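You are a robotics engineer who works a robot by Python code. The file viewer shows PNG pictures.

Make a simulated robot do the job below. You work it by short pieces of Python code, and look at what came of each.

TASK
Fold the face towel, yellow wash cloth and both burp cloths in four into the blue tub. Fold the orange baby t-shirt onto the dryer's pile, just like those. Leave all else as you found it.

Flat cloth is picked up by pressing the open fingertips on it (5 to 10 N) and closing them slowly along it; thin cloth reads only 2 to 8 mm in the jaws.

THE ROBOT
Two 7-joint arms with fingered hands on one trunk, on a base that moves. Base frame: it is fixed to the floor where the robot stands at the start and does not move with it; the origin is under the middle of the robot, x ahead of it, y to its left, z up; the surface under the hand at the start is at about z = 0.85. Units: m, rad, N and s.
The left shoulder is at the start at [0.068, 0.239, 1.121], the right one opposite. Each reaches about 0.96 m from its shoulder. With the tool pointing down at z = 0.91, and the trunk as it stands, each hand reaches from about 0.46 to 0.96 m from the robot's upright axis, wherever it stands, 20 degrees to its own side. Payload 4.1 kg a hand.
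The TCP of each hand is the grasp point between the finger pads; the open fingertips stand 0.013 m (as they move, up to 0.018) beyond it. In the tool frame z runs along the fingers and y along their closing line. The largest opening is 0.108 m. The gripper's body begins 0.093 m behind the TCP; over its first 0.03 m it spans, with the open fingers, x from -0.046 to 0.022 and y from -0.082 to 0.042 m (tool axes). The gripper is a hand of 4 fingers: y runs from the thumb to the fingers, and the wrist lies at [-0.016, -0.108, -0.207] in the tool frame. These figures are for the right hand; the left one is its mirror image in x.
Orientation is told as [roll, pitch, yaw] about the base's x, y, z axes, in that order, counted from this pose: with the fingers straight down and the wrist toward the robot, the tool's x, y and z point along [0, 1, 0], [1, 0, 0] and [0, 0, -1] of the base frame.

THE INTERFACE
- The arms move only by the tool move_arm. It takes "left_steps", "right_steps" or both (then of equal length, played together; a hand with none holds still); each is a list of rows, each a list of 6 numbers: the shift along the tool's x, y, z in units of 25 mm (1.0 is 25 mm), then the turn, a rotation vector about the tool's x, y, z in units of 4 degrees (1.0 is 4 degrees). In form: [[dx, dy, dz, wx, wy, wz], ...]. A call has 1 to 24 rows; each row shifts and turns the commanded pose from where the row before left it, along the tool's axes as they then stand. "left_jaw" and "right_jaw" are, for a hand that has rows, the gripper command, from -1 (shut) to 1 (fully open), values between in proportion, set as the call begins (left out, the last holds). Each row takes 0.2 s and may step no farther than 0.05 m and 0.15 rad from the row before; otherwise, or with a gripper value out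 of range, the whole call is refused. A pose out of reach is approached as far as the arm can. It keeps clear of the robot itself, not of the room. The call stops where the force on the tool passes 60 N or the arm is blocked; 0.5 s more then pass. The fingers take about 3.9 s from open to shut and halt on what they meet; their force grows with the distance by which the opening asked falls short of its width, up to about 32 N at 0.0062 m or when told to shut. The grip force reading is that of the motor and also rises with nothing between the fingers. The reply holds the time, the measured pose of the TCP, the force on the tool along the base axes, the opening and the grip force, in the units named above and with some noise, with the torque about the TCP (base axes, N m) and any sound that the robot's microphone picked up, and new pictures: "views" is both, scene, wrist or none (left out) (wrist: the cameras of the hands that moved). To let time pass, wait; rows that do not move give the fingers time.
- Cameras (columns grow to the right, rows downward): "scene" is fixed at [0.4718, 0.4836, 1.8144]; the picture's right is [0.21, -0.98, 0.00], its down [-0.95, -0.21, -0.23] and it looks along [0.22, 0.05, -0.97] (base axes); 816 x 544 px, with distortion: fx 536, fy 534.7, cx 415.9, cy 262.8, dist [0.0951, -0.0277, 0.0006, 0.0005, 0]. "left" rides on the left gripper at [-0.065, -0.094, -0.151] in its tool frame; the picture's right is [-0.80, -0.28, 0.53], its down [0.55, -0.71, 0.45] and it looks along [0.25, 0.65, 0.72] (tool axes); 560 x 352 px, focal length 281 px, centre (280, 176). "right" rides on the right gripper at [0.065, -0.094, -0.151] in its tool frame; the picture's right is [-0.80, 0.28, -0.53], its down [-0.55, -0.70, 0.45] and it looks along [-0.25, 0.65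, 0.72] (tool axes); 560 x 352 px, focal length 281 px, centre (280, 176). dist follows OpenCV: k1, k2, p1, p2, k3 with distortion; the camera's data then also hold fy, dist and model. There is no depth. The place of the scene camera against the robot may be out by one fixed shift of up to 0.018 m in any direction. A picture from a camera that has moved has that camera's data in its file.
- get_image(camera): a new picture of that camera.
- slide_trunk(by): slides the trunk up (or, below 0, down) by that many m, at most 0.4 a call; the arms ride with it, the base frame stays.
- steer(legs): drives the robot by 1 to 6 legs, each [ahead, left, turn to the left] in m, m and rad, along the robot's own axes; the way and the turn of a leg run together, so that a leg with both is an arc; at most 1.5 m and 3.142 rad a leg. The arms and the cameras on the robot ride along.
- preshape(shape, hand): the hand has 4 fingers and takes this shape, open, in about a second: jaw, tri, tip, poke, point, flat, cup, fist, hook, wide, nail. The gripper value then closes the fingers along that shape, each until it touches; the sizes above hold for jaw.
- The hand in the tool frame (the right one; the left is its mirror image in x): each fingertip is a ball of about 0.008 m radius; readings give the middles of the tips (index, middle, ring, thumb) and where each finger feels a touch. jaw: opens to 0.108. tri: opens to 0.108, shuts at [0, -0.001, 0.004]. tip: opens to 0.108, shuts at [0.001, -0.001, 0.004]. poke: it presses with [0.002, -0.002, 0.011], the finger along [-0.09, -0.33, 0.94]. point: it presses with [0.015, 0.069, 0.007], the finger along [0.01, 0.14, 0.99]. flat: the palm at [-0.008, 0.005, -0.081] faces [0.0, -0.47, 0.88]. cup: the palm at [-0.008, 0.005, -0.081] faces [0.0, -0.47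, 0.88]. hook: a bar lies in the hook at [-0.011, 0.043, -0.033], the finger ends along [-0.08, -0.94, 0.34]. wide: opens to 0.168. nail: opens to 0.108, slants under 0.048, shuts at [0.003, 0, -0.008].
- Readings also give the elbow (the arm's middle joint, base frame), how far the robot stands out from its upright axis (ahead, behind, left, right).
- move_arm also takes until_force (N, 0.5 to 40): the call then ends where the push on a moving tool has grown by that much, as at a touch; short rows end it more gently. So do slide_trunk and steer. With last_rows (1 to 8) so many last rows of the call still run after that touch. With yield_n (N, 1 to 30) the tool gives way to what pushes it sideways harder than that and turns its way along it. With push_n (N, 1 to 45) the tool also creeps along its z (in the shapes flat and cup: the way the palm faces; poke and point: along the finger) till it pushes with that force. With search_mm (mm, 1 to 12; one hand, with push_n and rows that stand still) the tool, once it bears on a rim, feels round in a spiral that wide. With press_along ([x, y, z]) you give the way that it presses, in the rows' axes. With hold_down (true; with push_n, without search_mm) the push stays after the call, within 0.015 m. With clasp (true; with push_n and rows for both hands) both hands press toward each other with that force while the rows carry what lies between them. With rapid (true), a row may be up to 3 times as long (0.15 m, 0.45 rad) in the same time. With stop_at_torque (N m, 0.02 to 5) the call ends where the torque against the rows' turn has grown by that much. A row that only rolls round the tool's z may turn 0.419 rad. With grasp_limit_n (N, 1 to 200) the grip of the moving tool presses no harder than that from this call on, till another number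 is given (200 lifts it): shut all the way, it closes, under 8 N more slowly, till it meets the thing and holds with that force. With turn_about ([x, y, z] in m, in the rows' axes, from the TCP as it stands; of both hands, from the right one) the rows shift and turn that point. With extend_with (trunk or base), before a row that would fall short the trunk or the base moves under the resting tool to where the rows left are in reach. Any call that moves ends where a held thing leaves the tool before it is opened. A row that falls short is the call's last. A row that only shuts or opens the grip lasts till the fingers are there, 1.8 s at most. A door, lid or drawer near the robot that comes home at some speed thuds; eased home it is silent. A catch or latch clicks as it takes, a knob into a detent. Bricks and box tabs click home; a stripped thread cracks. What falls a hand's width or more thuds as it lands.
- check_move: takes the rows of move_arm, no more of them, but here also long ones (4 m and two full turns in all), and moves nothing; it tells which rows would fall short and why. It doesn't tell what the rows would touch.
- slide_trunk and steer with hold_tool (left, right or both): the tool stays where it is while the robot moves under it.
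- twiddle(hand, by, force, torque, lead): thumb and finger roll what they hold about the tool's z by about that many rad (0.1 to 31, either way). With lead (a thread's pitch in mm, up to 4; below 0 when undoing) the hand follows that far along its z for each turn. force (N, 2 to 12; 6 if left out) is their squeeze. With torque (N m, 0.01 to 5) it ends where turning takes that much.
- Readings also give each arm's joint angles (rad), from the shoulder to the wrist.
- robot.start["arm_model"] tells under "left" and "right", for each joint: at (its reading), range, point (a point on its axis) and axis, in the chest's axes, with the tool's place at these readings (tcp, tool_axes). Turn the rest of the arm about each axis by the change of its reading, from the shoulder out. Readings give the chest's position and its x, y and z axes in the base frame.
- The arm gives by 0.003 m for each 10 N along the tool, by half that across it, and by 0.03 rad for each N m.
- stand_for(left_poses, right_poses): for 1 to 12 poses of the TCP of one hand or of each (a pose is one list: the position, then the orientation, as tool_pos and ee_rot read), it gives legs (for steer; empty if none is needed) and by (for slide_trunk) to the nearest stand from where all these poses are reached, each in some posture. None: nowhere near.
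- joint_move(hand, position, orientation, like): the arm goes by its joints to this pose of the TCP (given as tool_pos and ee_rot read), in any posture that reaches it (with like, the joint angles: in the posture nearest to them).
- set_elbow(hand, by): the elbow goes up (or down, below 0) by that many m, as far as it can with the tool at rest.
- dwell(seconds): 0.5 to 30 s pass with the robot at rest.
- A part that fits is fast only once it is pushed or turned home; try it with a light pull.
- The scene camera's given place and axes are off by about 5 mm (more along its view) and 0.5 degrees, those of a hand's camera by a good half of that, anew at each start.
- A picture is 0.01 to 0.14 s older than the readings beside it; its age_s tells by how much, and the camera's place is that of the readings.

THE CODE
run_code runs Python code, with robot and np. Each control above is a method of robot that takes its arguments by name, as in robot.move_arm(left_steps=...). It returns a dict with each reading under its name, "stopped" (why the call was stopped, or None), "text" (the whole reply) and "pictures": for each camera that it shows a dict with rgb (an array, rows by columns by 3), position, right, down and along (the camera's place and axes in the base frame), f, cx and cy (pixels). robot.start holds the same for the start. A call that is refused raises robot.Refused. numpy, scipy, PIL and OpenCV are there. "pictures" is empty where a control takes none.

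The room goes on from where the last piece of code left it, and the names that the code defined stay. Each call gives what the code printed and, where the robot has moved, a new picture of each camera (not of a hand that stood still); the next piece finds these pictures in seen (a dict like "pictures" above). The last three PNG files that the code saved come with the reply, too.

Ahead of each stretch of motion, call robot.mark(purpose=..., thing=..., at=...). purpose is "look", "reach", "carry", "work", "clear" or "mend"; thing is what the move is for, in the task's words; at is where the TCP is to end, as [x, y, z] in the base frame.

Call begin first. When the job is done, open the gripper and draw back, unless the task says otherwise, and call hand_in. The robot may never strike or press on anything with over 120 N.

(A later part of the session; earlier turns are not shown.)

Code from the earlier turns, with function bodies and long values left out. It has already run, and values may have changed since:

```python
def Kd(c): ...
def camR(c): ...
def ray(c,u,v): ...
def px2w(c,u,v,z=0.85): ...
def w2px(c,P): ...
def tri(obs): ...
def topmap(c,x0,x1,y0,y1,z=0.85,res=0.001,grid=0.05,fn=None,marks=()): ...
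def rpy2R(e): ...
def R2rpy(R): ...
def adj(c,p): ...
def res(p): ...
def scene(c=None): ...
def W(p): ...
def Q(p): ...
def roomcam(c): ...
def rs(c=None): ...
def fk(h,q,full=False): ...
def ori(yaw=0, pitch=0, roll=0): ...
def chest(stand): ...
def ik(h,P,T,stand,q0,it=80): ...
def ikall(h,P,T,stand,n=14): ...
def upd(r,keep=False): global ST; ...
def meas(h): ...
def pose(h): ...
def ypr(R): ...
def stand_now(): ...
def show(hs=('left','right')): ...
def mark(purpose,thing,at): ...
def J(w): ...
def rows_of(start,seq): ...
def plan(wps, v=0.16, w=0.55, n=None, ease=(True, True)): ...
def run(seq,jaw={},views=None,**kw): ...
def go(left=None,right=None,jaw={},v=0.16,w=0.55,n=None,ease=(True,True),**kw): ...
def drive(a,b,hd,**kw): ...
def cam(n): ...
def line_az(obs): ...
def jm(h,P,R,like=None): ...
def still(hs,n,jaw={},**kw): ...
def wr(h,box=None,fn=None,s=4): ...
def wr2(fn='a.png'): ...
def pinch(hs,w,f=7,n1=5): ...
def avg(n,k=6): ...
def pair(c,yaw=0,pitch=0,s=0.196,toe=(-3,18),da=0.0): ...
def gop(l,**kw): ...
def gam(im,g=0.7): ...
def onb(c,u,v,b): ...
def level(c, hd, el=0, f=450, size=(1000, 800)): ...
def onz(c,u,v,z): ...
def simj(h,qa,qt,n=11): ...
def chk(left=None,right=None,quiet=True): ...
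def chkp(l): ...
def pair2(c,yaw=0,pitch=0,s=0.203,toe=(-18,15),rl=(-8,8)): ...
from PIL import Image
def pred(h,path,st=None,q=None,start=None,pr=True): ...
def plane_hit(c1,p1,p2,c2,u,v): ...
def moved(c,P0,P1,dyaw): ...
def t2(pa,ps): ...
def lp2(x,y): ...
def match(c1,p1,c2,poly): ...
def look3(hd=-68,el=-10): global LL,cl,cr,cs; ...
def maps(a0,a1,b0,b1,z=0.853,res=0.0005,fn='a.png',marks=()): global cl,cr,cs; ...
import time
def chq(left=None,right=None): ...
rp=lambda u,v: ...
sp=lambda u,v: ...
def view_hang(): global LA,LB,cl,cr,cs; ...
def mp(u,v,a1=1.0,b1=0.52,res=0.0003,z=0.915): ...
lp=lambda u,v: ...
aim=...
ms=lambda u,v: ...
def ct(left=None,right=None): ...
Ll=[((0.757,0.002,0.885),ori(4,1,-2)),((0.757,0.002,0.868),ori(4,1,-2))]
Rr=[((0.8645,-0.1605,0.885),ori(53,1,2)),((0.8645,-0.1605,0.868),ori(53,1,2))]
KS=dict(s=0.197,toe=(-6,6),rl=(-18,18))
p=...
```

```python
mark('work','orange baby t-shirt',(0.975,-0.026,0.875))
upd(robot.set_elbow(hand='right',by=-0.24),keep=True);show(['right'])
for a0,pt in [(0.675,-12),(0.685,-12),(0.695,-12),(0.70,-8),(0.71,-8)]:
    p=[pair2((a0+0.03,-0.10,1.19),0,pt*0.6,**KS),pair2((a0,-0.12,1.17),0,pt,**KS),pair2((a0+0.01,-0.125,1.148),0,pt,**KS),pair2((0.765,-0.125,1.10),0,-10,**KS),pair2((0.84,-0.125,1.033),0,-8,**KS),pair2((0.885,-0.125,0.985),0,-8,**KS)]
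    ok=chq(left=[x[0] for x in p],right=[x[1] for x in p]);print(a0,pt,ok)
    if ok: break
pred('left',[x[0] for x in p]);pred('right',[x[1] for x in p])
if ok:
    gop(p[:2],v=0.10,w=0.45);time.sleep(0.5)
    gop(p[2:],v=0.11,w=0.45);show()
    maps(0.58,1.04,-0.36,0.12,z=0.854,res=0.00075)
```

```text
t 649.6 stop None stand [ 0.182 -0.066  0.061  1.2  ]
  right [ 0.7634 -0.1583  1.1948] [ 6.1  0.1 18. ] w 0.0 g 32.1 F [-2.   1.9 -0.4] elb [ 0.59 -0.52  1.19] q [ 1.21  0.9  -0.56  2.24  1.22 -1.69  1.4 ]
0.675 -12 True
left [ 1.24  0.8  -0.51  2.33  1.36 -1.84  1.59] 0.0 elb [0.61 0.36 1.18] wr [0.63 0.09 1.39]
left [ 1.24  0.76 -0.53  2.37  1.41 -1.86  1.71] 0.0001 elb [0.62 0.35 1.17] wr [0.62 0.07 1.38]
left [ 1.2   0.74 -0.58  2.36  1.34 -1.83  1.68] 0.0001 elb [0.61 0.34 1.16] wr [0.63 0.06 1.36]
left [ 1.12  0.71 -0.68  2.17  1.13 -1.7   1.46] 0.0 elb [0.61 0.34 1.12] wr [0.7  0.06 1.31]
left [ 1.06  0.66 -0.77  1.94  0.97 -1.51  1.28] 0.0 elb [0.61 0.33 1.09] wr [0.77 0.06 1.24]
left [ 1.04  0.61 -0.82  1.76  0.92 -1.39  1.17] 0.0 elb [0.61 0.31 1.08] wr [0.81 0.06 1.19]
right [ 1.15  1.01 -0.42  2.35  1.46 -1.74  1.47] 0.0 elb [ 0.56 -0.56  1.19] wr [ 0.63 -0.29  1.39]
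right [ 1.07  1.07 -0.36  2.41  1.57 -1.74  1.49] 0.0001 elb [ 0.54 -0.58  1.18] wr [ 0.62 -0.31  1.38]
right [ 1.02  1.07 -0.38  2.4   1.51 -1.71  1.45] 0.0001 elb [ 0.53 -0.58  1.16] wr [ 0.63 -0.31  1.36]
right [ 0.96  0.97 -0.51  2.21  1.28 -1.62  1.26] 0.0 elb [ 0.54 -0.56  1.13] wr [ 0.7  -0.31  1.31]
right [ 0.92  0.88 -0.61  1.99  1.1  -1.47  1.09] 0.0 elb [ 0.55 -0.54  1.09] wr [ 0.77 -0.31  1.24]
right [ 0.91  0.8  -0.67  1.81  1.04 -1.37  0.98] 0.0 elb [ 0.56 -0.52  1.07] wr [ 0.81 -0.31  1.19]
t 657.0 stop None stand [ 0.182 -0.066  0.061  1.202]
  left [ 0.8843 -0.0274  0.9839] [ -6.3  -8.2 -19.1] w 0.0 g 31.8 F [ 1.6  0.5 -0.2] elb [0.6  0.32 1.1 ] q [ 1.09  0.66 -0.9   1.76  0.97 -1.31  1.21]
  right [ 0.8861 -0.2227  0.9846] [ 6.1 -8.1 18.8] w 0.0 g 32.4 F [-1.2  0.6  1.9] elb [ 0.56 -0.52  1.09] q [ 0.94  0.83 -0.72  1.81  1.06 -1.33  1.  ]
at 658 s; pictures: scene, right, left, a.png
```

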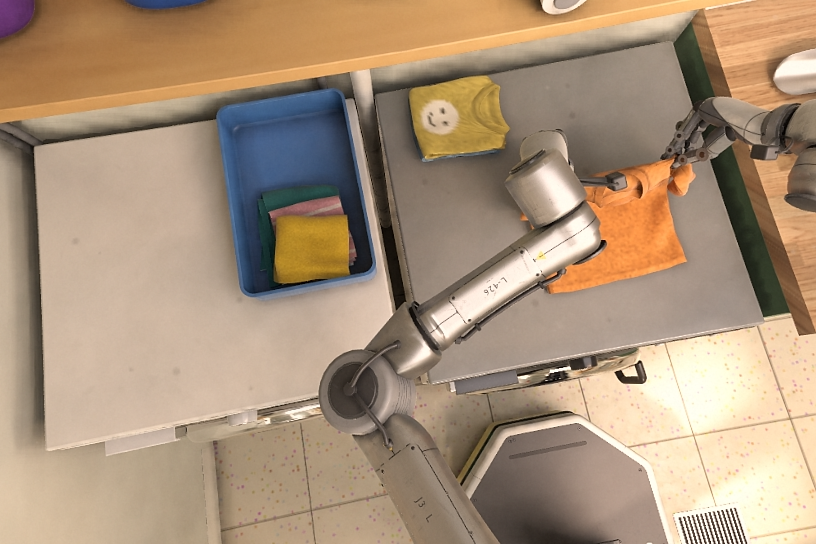

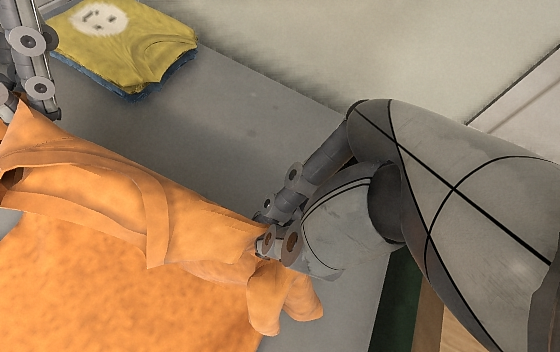

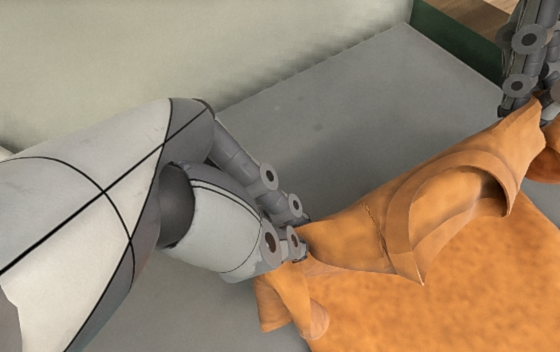

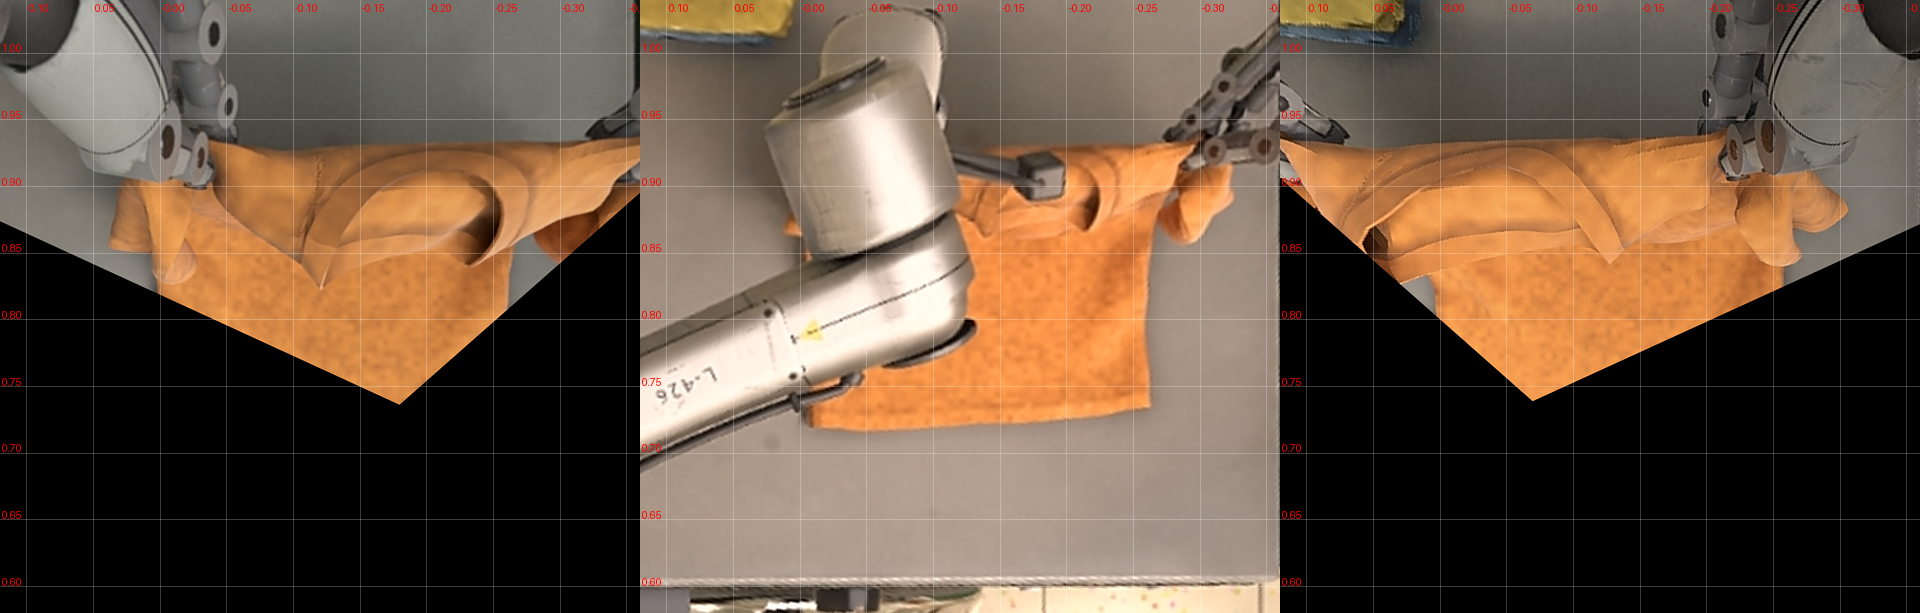

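```python
K3=dict(s=0.197,toe=(-10,10),rl=(-10,10))
p=[pair2((0.93,-0.13,0.93),1,-12,**KS),pair2((0.96,-0.133,0.895),2,-16,**K3),pair2((0.974,-0.134,0.876),2,-16,**K3)]
q=[pair2((0.985,-0.134,0.873),2,-10,**K3),pair2((1.01,-0.134,0.870),2,0,s=0.175,toe=(-14,14),rl=(-10,10)),pair2((1.035,-0.134,0.874),2,8,s=0.16,toe=(-16,16),rl=(-10,10)),pair2((1.04,-0.134,0.90),2,12,s=0.165,toe=(-16,16),rl=(-10,10)),pair2((1.0,-0.134,0.95),2,12,s=0.22,toe=(-16,16),rl=(-10,10))]
if chkp(p+q):
    gop(p,v=0.08);show();wr2('b.png')
    mark('clear','orange baby t-shirt',q[-1][0][0])
    gop([pair2((0.979,-0.134,0.875),2,-14,**K3)],jaw={'left':0.026,'right':0.026},n=5)
    gop(q,v=0.07);show()
    maps(0.68,1.12,-0.36,0.12,z=0.854,res=0.00075)
```

```text
t 662.9 stop None stand [ 0.182 -0.066  0.061  1.202]
  left [ 0.9711 -0.0352  0.8764] [ -8.1 -15.6 -12.6] w 0.0 g 32.1 F [0.5 0.5 0. ] elb [0.63 0.22 1.1 ] q [ 1.2   0.39 -1.02  1.09  1.07 -1.18  0.82]
  right [ 0.9773 -0.2316  0.8757] [ 12.7 -15.8  13.1] w 0.0 g 31.9 F [-1.2 -0.9 -0.8] elb [ 0.61 -0.42  1.09] q [ 1.1   0.57 -0.86  1.11  1.16 -1.22  0.5 ]
t 667.4 stop None stand [ 0.182 -0.066  0.061  1.201]
  left [ 0.996  -0.0234  0.95  ] [-14.2  11.7  -6.6] w 0.0289 g 0.2 F [1.7 0.8 0.4] elb [0.61 0.29 1.09] q [ 1.11  0.56 -1.04  1.46  0.63 -0.96  0.97]
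  right [ 1.0029 -0.2435  0.9503] [18.2 11.8  6.7] w 0.0273 g 0.1 F [-0.5 -1.   1.1] elb [ 0.57 -0.49  1.07] q [ 0.96  0.73 -0.8   1.48  0.84 -0.92  0.57]
at 667 s; pictures: scene, right, left, b.png, a.png
```

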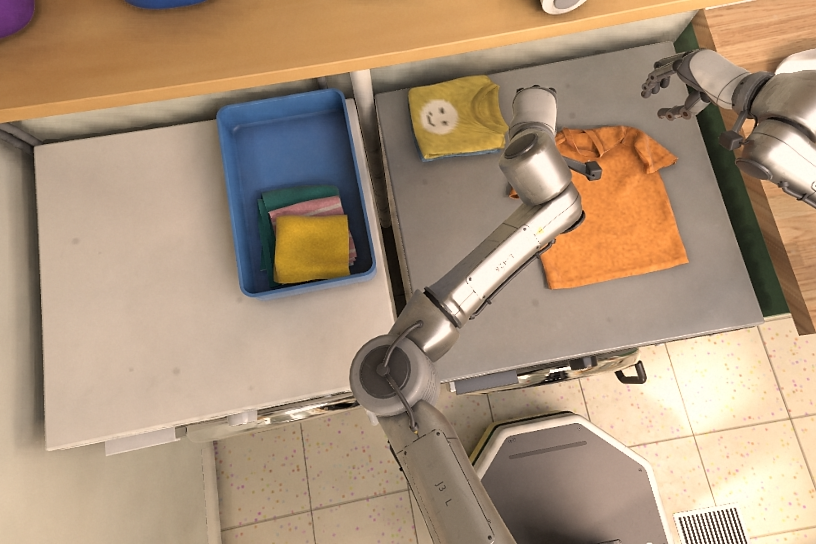

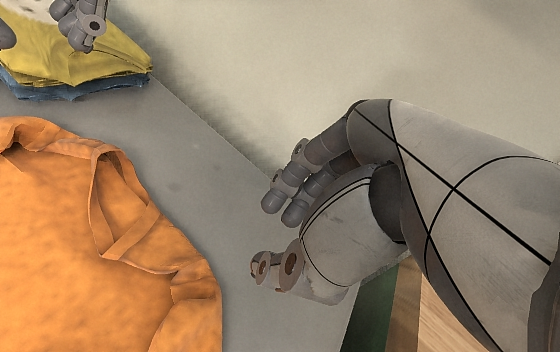

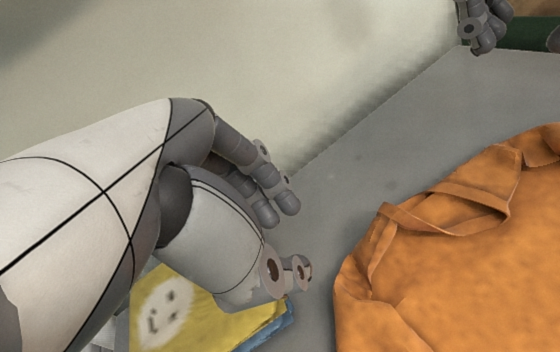

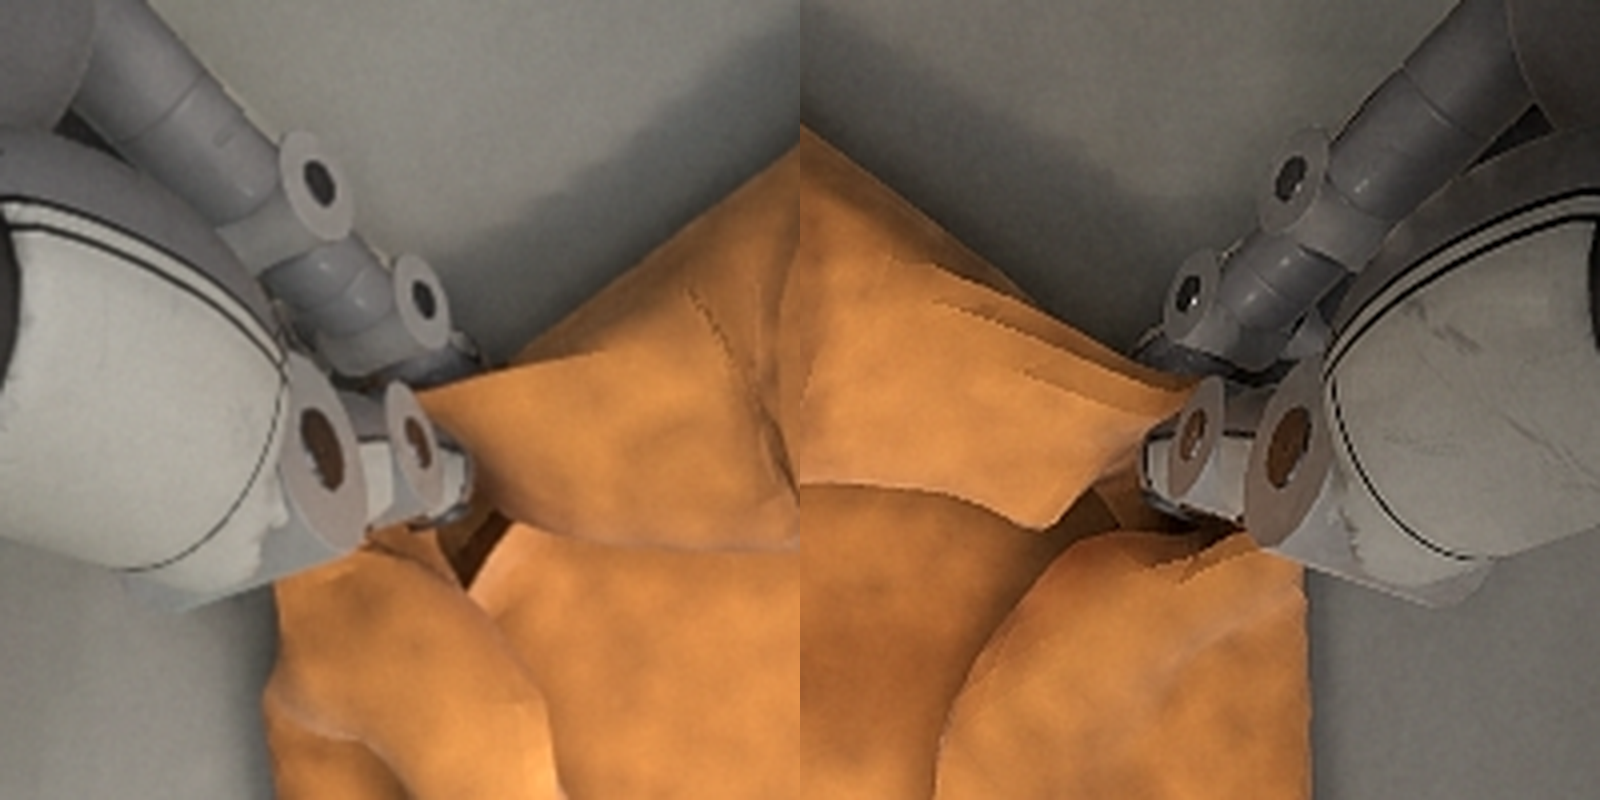

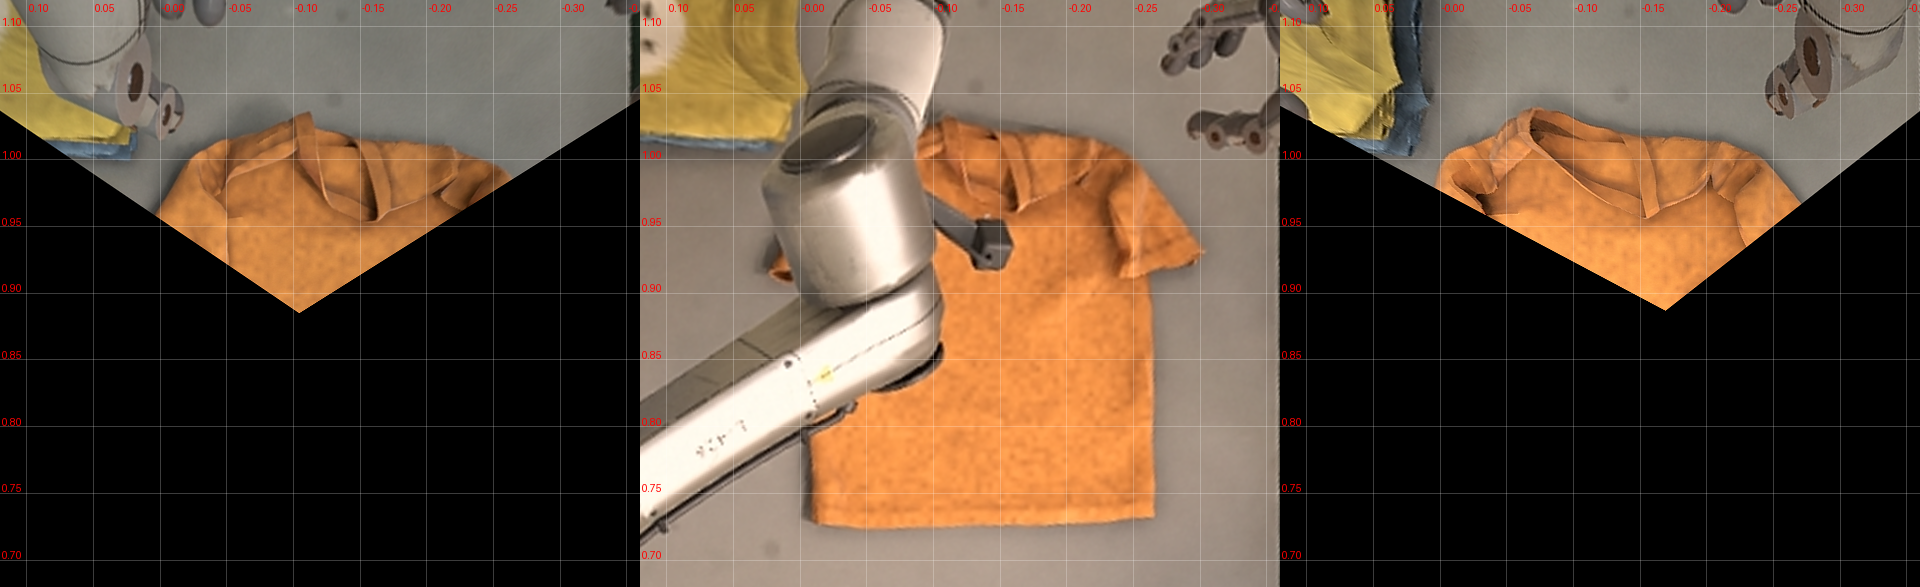

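```python
cl=avg('left',4);cr=avg('right',4);cs=avg('scene',5)
LA=aim(cl,(0.975,-0.125,0.86),1000,(1100,800));LB=aim(cr,(0.975,-0.15,0.86),1000,(1100,800))
Image.fromarray(LA['rgb']).save('l.png');Image.fromarray(LB['rgb']).save('r.png')
topmap(cs,0.88,1.06,-0.33,-0.05,z=0.856,res=0.00025,fn='s.png');
```

```text
at 667 s; pictures: l.png, r.png, s.png
```

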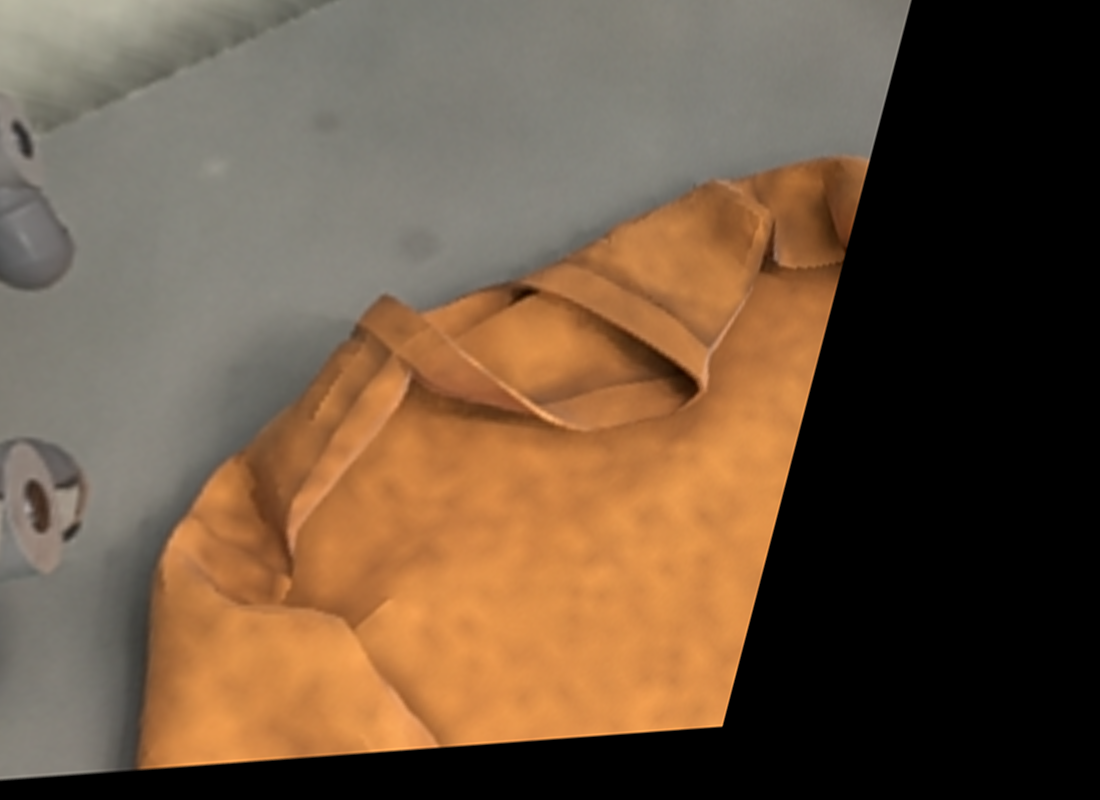

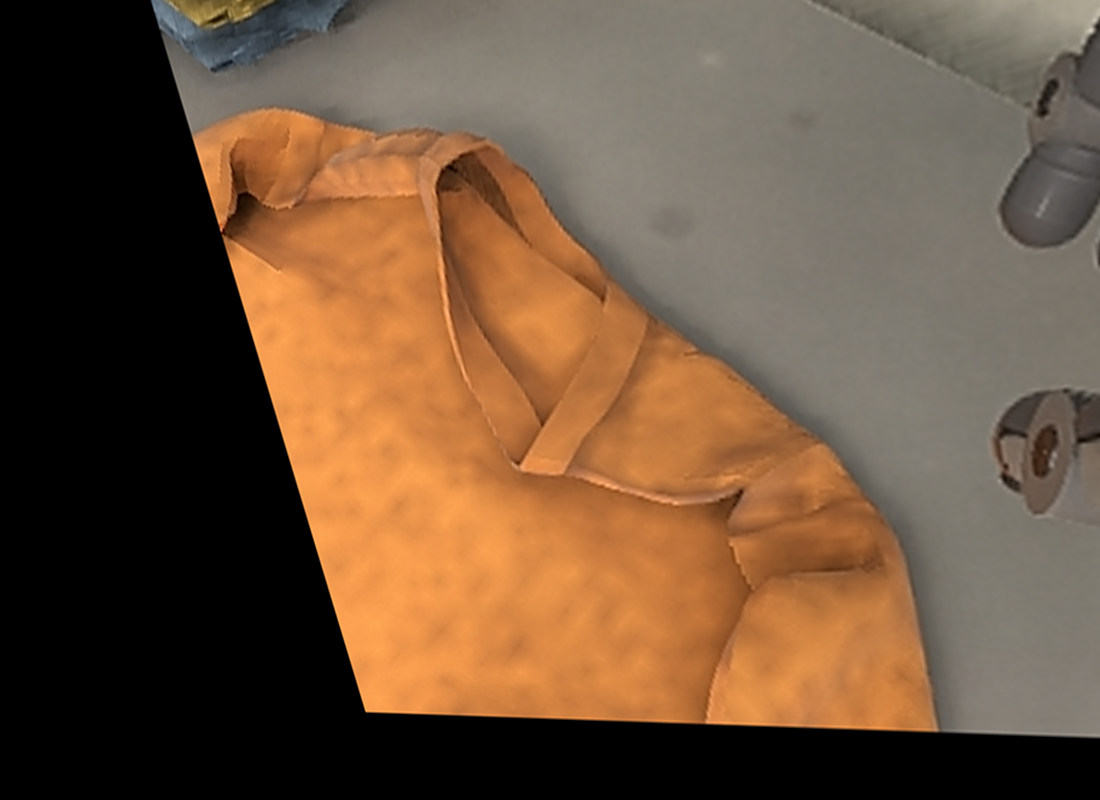

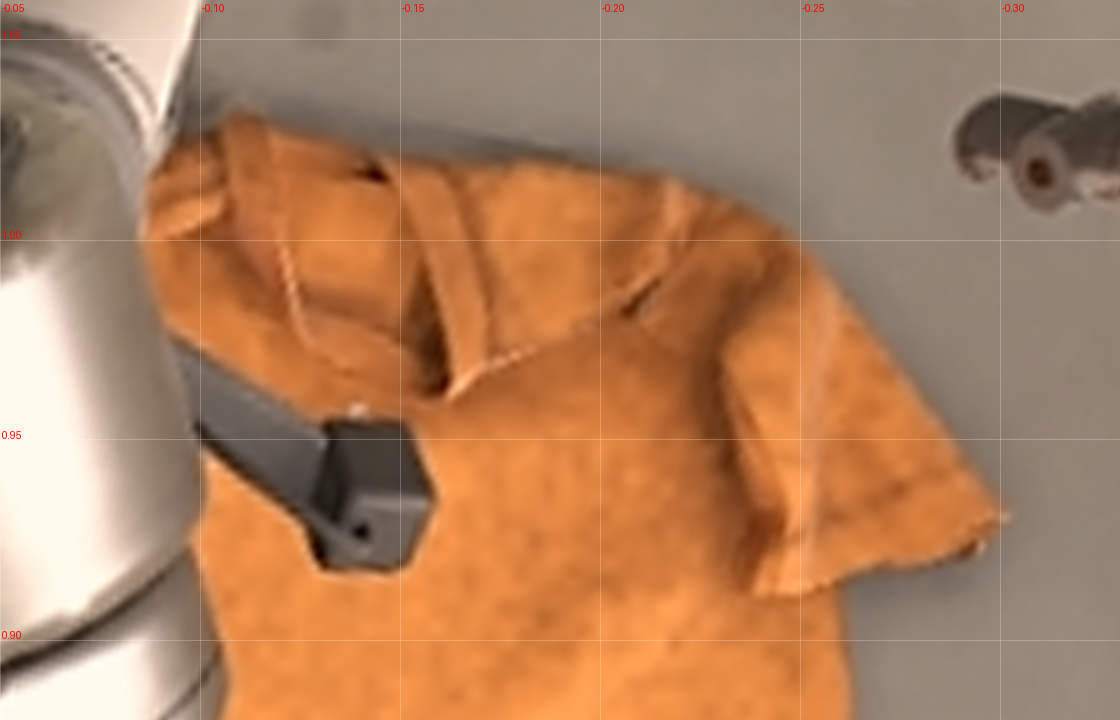

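```python
ms=lambda u,v:tuple(w2px(cs,np.array([1.06-v*0.00025,-0.05-u*0.00025,0.856])).ravel())
F={'NL':[(LA,385,297),(LB,436,160),(cs,*ms(245,113))],'NR':[(LA,703,392),(LB,520,467),(cs,*ms(447,398))],'backneck mid':[(LA,545,420),(LB,462,370),(cs,*ms(305,335))],
'R sh notch':[(LA,768,250),(LB,740,492),(cs,*ms(628,312))],'L sh notch':[(LA,292,535),(LB,303,198)],'front neck':[(LA,520,290),(LB,605,297),(cs,*ms(380,175))],'L sl':[(LA,357,628),(LB,222,233)],'R sl':[(LB,752,588),(cs,*ms(722,355))]}
for k,o in F.items():
    P,e=tri(o);print(k,np.round(P,3),np.round(e,4))
```

```text
NL [ 1.004 -0.095  0.898] [0.0028 0.0084 0.0088]
NR [ 0.954 -0.158  0.863] [0.0033 0.0002 0.0035]
backneck mid [ 0.972 -0.123  0.856] [0.002  0.0036 0.0039]
R sh notch [ 0.978 -0.204  0.864] [0.0041 0.0039 0.0012]
L sh notch [ 0.98  -0.051  0.864] [0.0009 0.0009]
front neck [ 1.011 -0.141  0.861] [0.0021 0.001  0.003 ]
L sl [ 0.951 -0.05   0.872] [0.0015 0.0015]
R sl [ 0.962 -0.221  0.873] [0.0019 0.0019]
at 667 s; pictures: none, as the robot has not moved
```

```python
mark('reach','orange baby t-shirt',(0.967,-0.157,0.867))
drive(0.213,-0.125,0);show()
R=ori(15,2,2)
Ll=[((0.93,-0.01,0.97),ori(-30,12,-6)),((0.83,0.06,0.975),ori(-50,10,-4)),((0.80,0.075,0.975),ori(-55,10,-4))]
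Rr=[((0.99,-0.22,0.925),ori(17,8,5)),((0.964,-0.16,0.895),R),((0.966,-0.158,0.868),R)]
if chk(left=Ll,right=Rr):
    go(left=Ll,right=Rr,v=0.12);show()
    cl=avg('left',2);cs=avg('scene',3);wr('right',fn='r.png')
    topmap(cs,0.70,1.08,-0.34,0.06,z=0.856,res=0.0004,fn='s.png')
```

```text
t 669.0 stop None stand [ 0.212 -0.121  0.233  1.201]
  left [ 1.0262 -0.0845  0.9503] [-14.3  11.7  -6.6] w 0.0289 g 0.0 F [1.2 0.3 0.4] elb [0.64 0.23 1.09] q [ 1.11  0.56 -1.04  1.46  0.63 -0.97  0.97]
  right [ 1.033  -0.3038  0.9509] [18.2 11.8  6.7] w 0.0273 g 0.0 F [-2.4  0.2 -1.3] elb [ 0.6  -0.55  1.07] q [ 0.96  0.73 -0.8   1.48  0.85 -0.92  0.57]
t 672.7 stop None stand [ 0.212 -0.121  0.233  1.201]
  left [0.8001 0.075  0.9751] [-55.   10.1  -3.9] w 0.0289 g 0.2 F [1.6 0.8 0.2] elb [0.49 0.44 1.18] q [ 0.92  1.3  -0.98  2.17  1.44 -0.68  0.11]
  right [ 0.966  -0.1577  0.8678] [14.9  2.1  2. ] w 0.0273 g 0.1 F [-1.  -0.3  0.9] elb [ 0.62 -0.45  1.03] q [ 0.96  0.46 -0.96  1.5   0.55 -1.18  0.89]
at 673 s; pictures: scene, right, left, r.png, s.png
```

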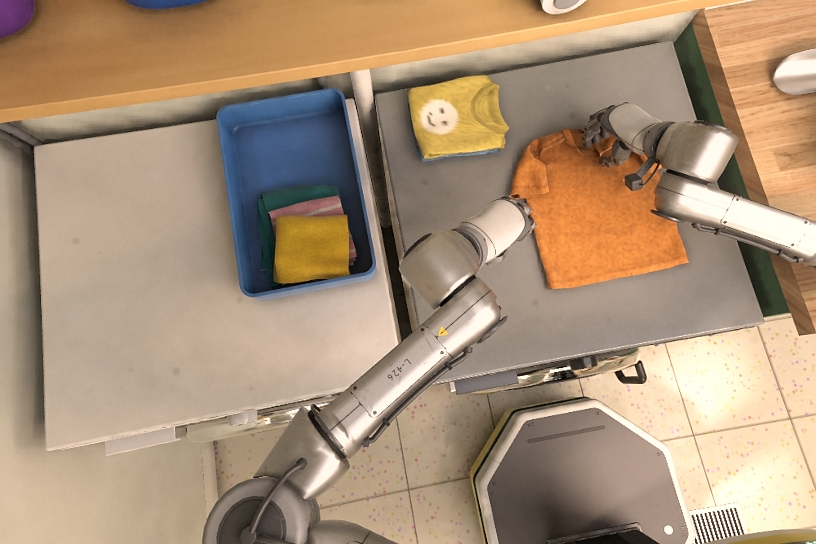

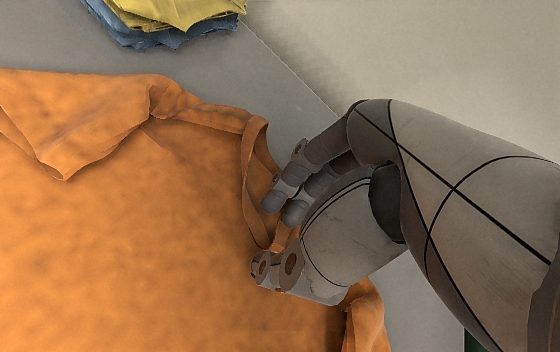

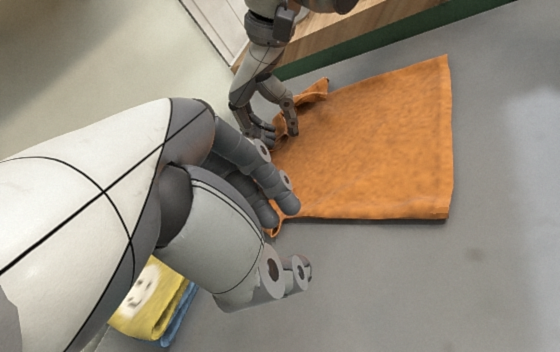

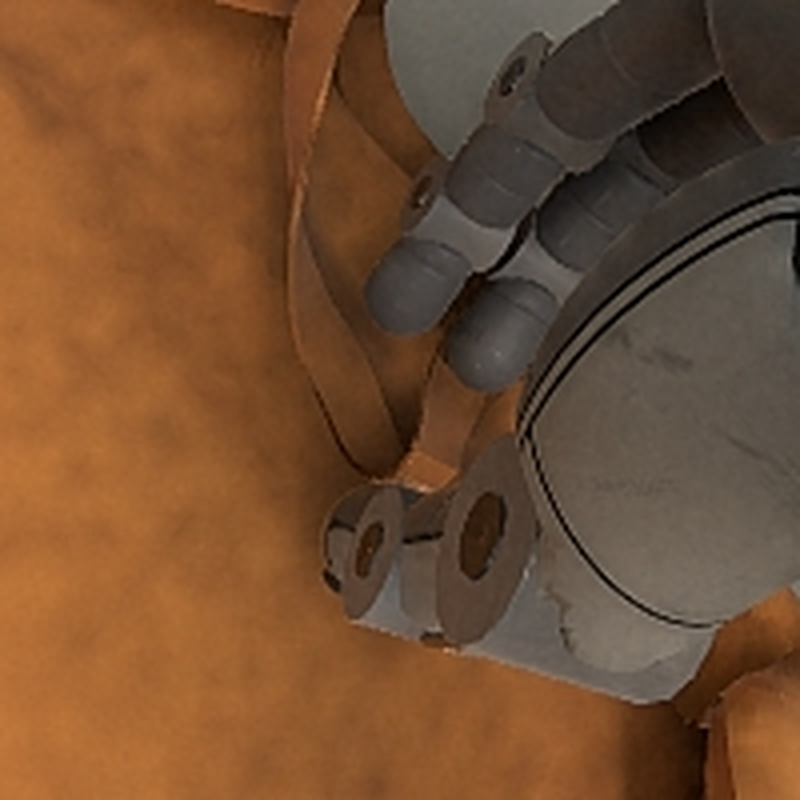

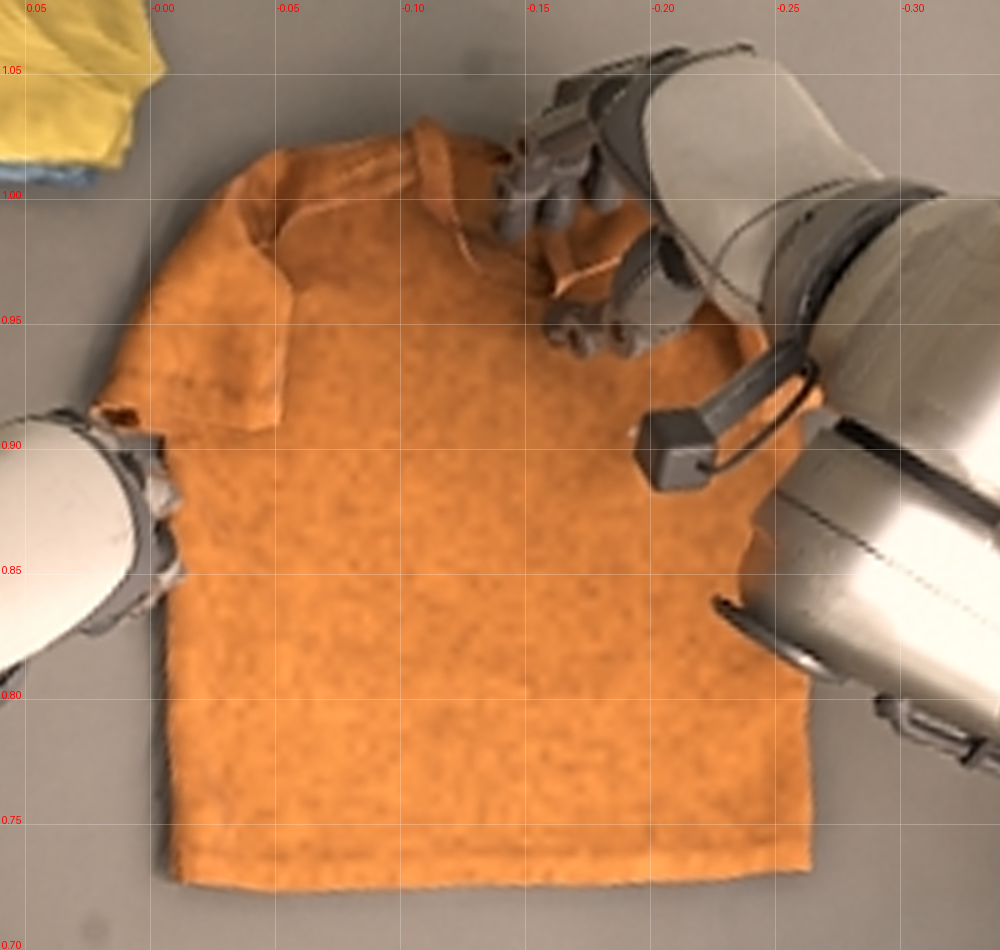

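```python
mark('work','orange baby t-shirt',(1.056,-0.18,0.872))
go(right=[((0.966,-0.158,0.866),R)],jaw={'right':0},n=7)
Rr=[((0.975,-0.16,0.888),R),((1.005,-0.168,0.905),ori(14,0,2))]
go(right=Rr,v=0.06);show(['right'])
cs=avg('scene',2);wr('right',fn='r.png',box=(120,80,370,330),s=3)
topmap(cs,0.70,1.08,-0.34,0.06,z=0.856,res=0.0005,fn='s.png');
```

```text
t 678.3 stop None stand [ 0.212 -0.121  0.233  1.201]
  right [ 1.0058 -0.1678  0.9042] [14.3 -0.2  2.2] w 0.0 g 31.8 F [-0.1 -0.6  1.5] elb [ 0.65 -0.44  1.06] q [ 1.07  0.44 -0.93  1.35  0.69 -1.19  0.78]
at 678 s; pictures: scene, right, r.png, s.png
```

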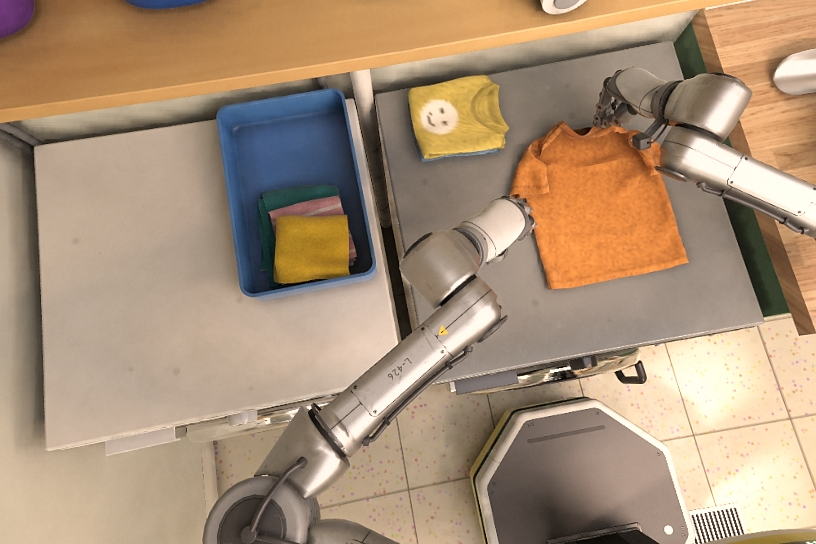

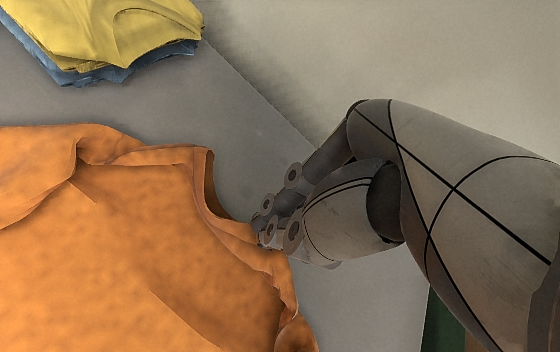

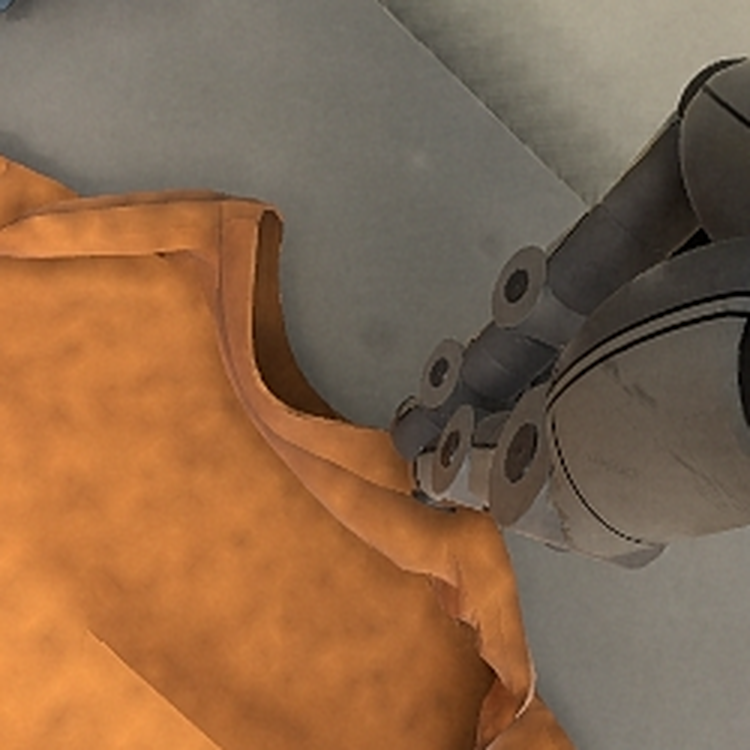

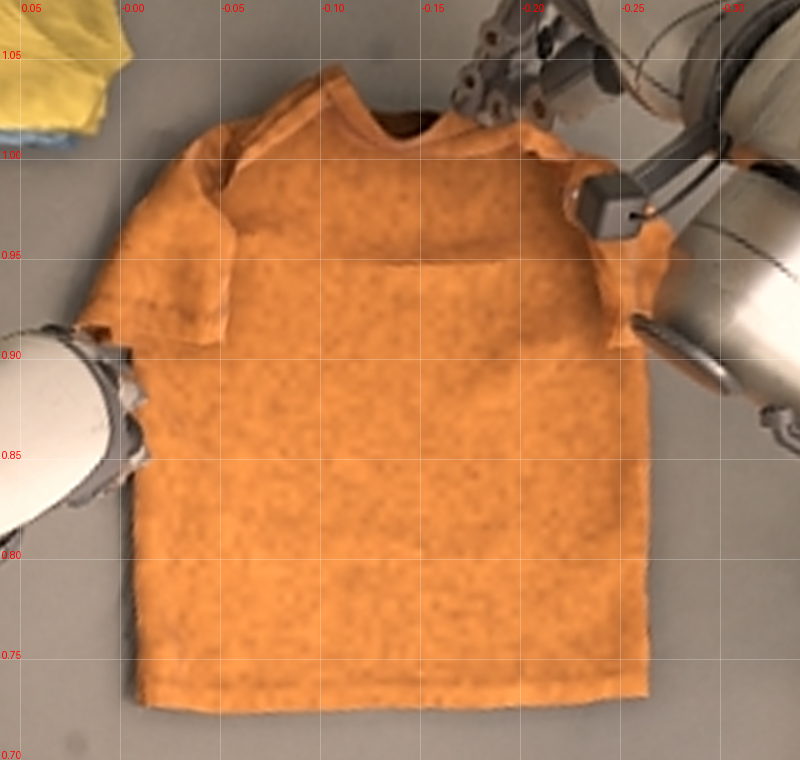

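```python
Rr=[((1.03,-0.174,0.892),ori(12,-3,2)),((1.049,-0.178,0.873),ori(10,-6,2))]
R2=[((1.058,-0.179,0.871),ori(10,-4,2)),((1.07,-0.181,0.876),ori(10,2,2)),((1.066,-0.19,0.905),ori(14,8,3)),((1.0,-0.24,0.94),ori(45,8,5))]
if chk(right=Rr+R2):
    go(right=Rr,v=0.06)
    mark('clear','orange baby t-shirt',R2[-1][0])
    go(right=R2[:2],jaw={'right':0.028},n=7)
    go(right=R2[2:],v=0.12);show(['right'])
    maps(0.70,1.10,-0.34,0.08,z=0.856,res=0.00066)
```

```text
t 683.9 stop None stand [ 0.212 -0.121  0.233  1.2  ]
  right [ 0.9992 -0.2405  0.9399] [44.8  8.6  5. ] w 0.0285 g 0.1 F [0.1 0.7 0.6] elb [ 0.62 -0.53  1.09] q [ 1.05  0.7  -0.85  1.43  1.28 -0.92  0.02]
at 684 s; pictures: scene, right, a.png
```

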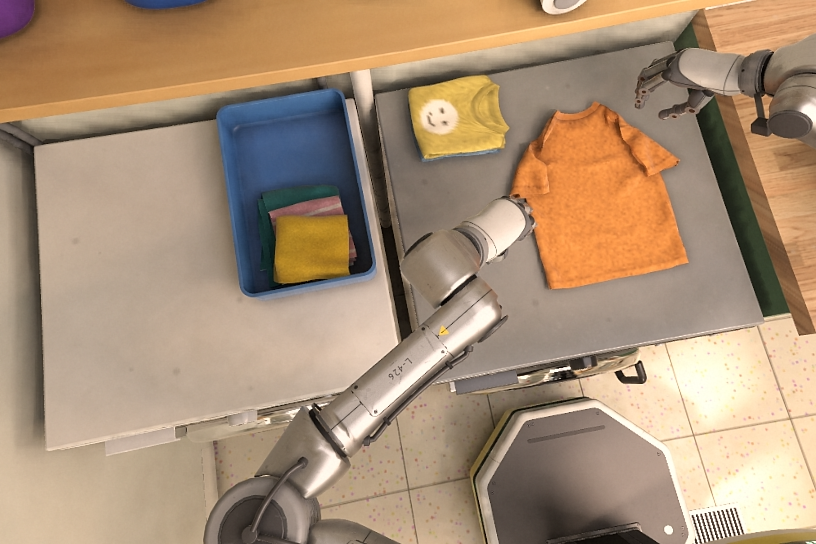

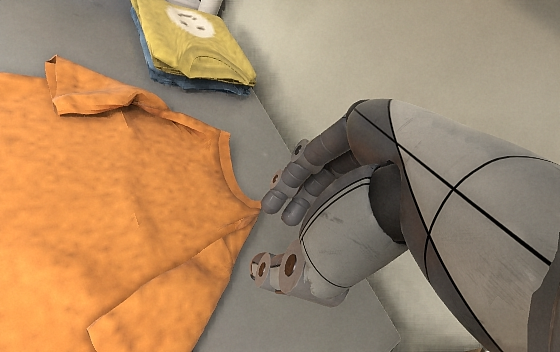

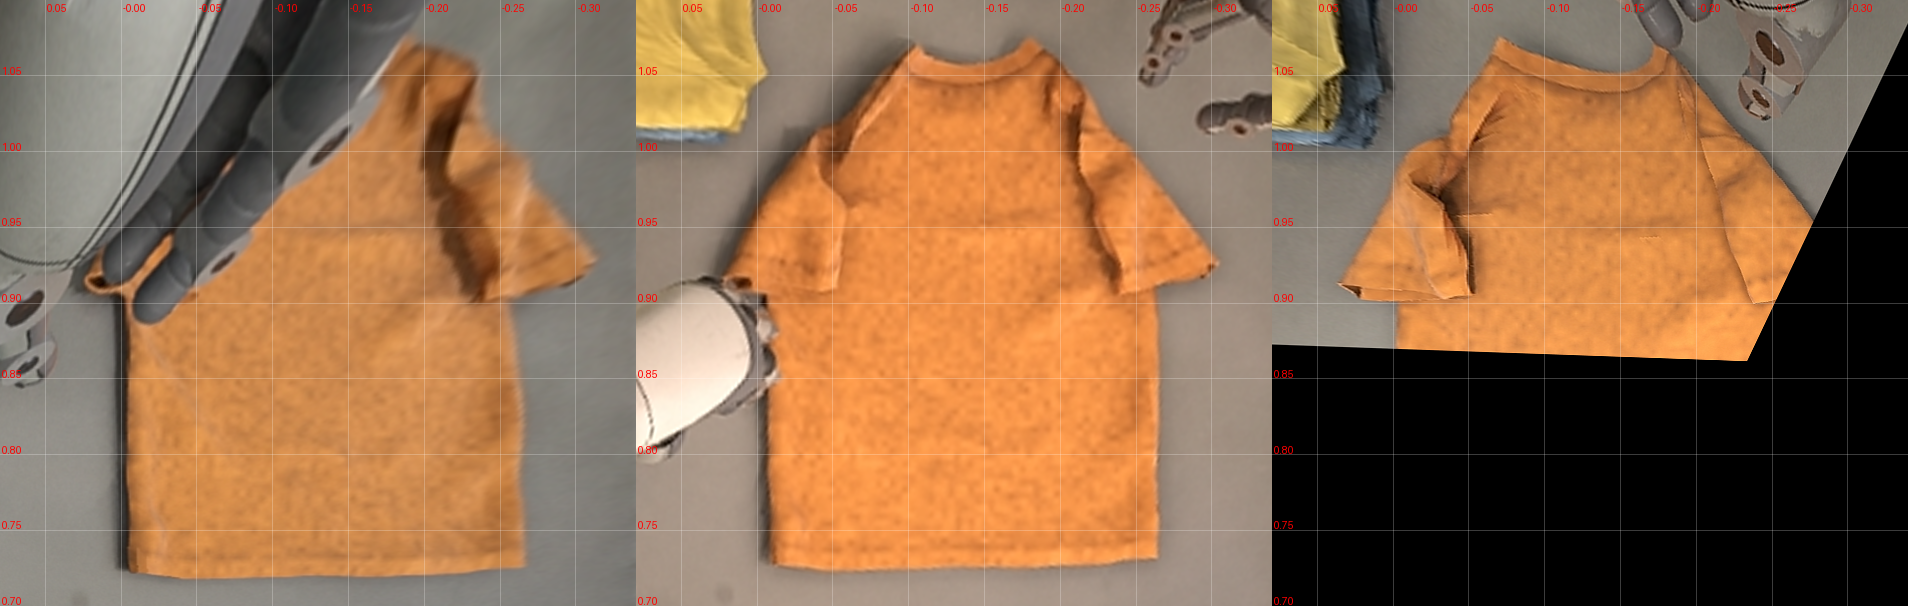

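```python
RL=ori(-90,0,0);RR=ori(75,0,0)
Ll=[((0.775,-0.06,0.95),ori(-75,5,-2)),((0.758,-0.22,0.915),RL),((0.757,-0.251,0.885),RL)]
Rr=[((0.97,-0.27,0.935),ori(58,4,2)),((0.935,-0.288,0.915),RR),((0.927,-0.292,0.893),RR)]
pred('left',Ll);pred('right',Rr)
if chk(left=Ll,right=Rr):
    mark('reach','orange baby t-shirt',(0.757,-0.251,0.864))
    go(left=Ll,right=Rr,v=0.14,jaw={'left':0.034});show()
    maps(0.70,1.0,-0.34,-0.14,z=0.856,res=0.00035,marks=[meas('left')[0],meas('right')[0]]);wr2('b.png')
```

```text
left [ 1.09  0.97 -1.11  2.12  1.42 -0.86  0.02] 0.0 elb [0.59 0.36 1.15] wr [0.77 0.07 1.15]
left [ 1.24  0.55 -1.24  1.88  1.36 -0.95 -0.04] 0.0001 elb [0.67 0.21 1.12] wr [ 0.77 -0.11  1.12]
left [ 1.22  0.46 -1.28  1.8   1.31 -0.92 -0.04] 0.0001 elb [0.67 0.18 1.11] wr [ 0.77 -0.14  1.09]
right [ 1.05  0.78 -0.85  1.45  1.47 -1.04 -0.28] 0.0 elb [ 0.62 -0.55  1.1 ] wr [ 0.93 -0.39  1.13]
right [ 1.04  0.8  -0.85  1.45  1.62 -1.17 -0.61] 0.0 elb [ 0.62 -0.55  1.11] wr [ 0.92 -0.4   1.12]
right [ 1.    0.8  -0.86  1.47  1.6  -1.15 -0.62] 0.0 elb [ 0.61 -0.56  1.09] wr [ 0.91 -0.4   1.1 ]
t 687.8 stop None stand [ 0.212 -0.121  0.233  1.202]
  left [ 0.7565 -0.2503  0.885 ] [-89.9   0.1   0. ] w 0.0351 g 0.0 F [ 1.   0.4 -0.1] elb [0.66 0.19 1.11] q [ 1.21  0.48 -1.27  1.82  1.29 -0.92 -0.04]
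  right [ 0.9268 -0.2914  0.8926] [75.3 -0.   0.3] w 0.0285 g 0.0 F [-0.9  0.   0.1] elb [ 0.61 -0.56  1.1 ] q [ 1.01  0.79 -0.86  1.46  1.6  -1.14 -0.62]
at 688 s; pictures: scene, right, left, a.png, b.png
```

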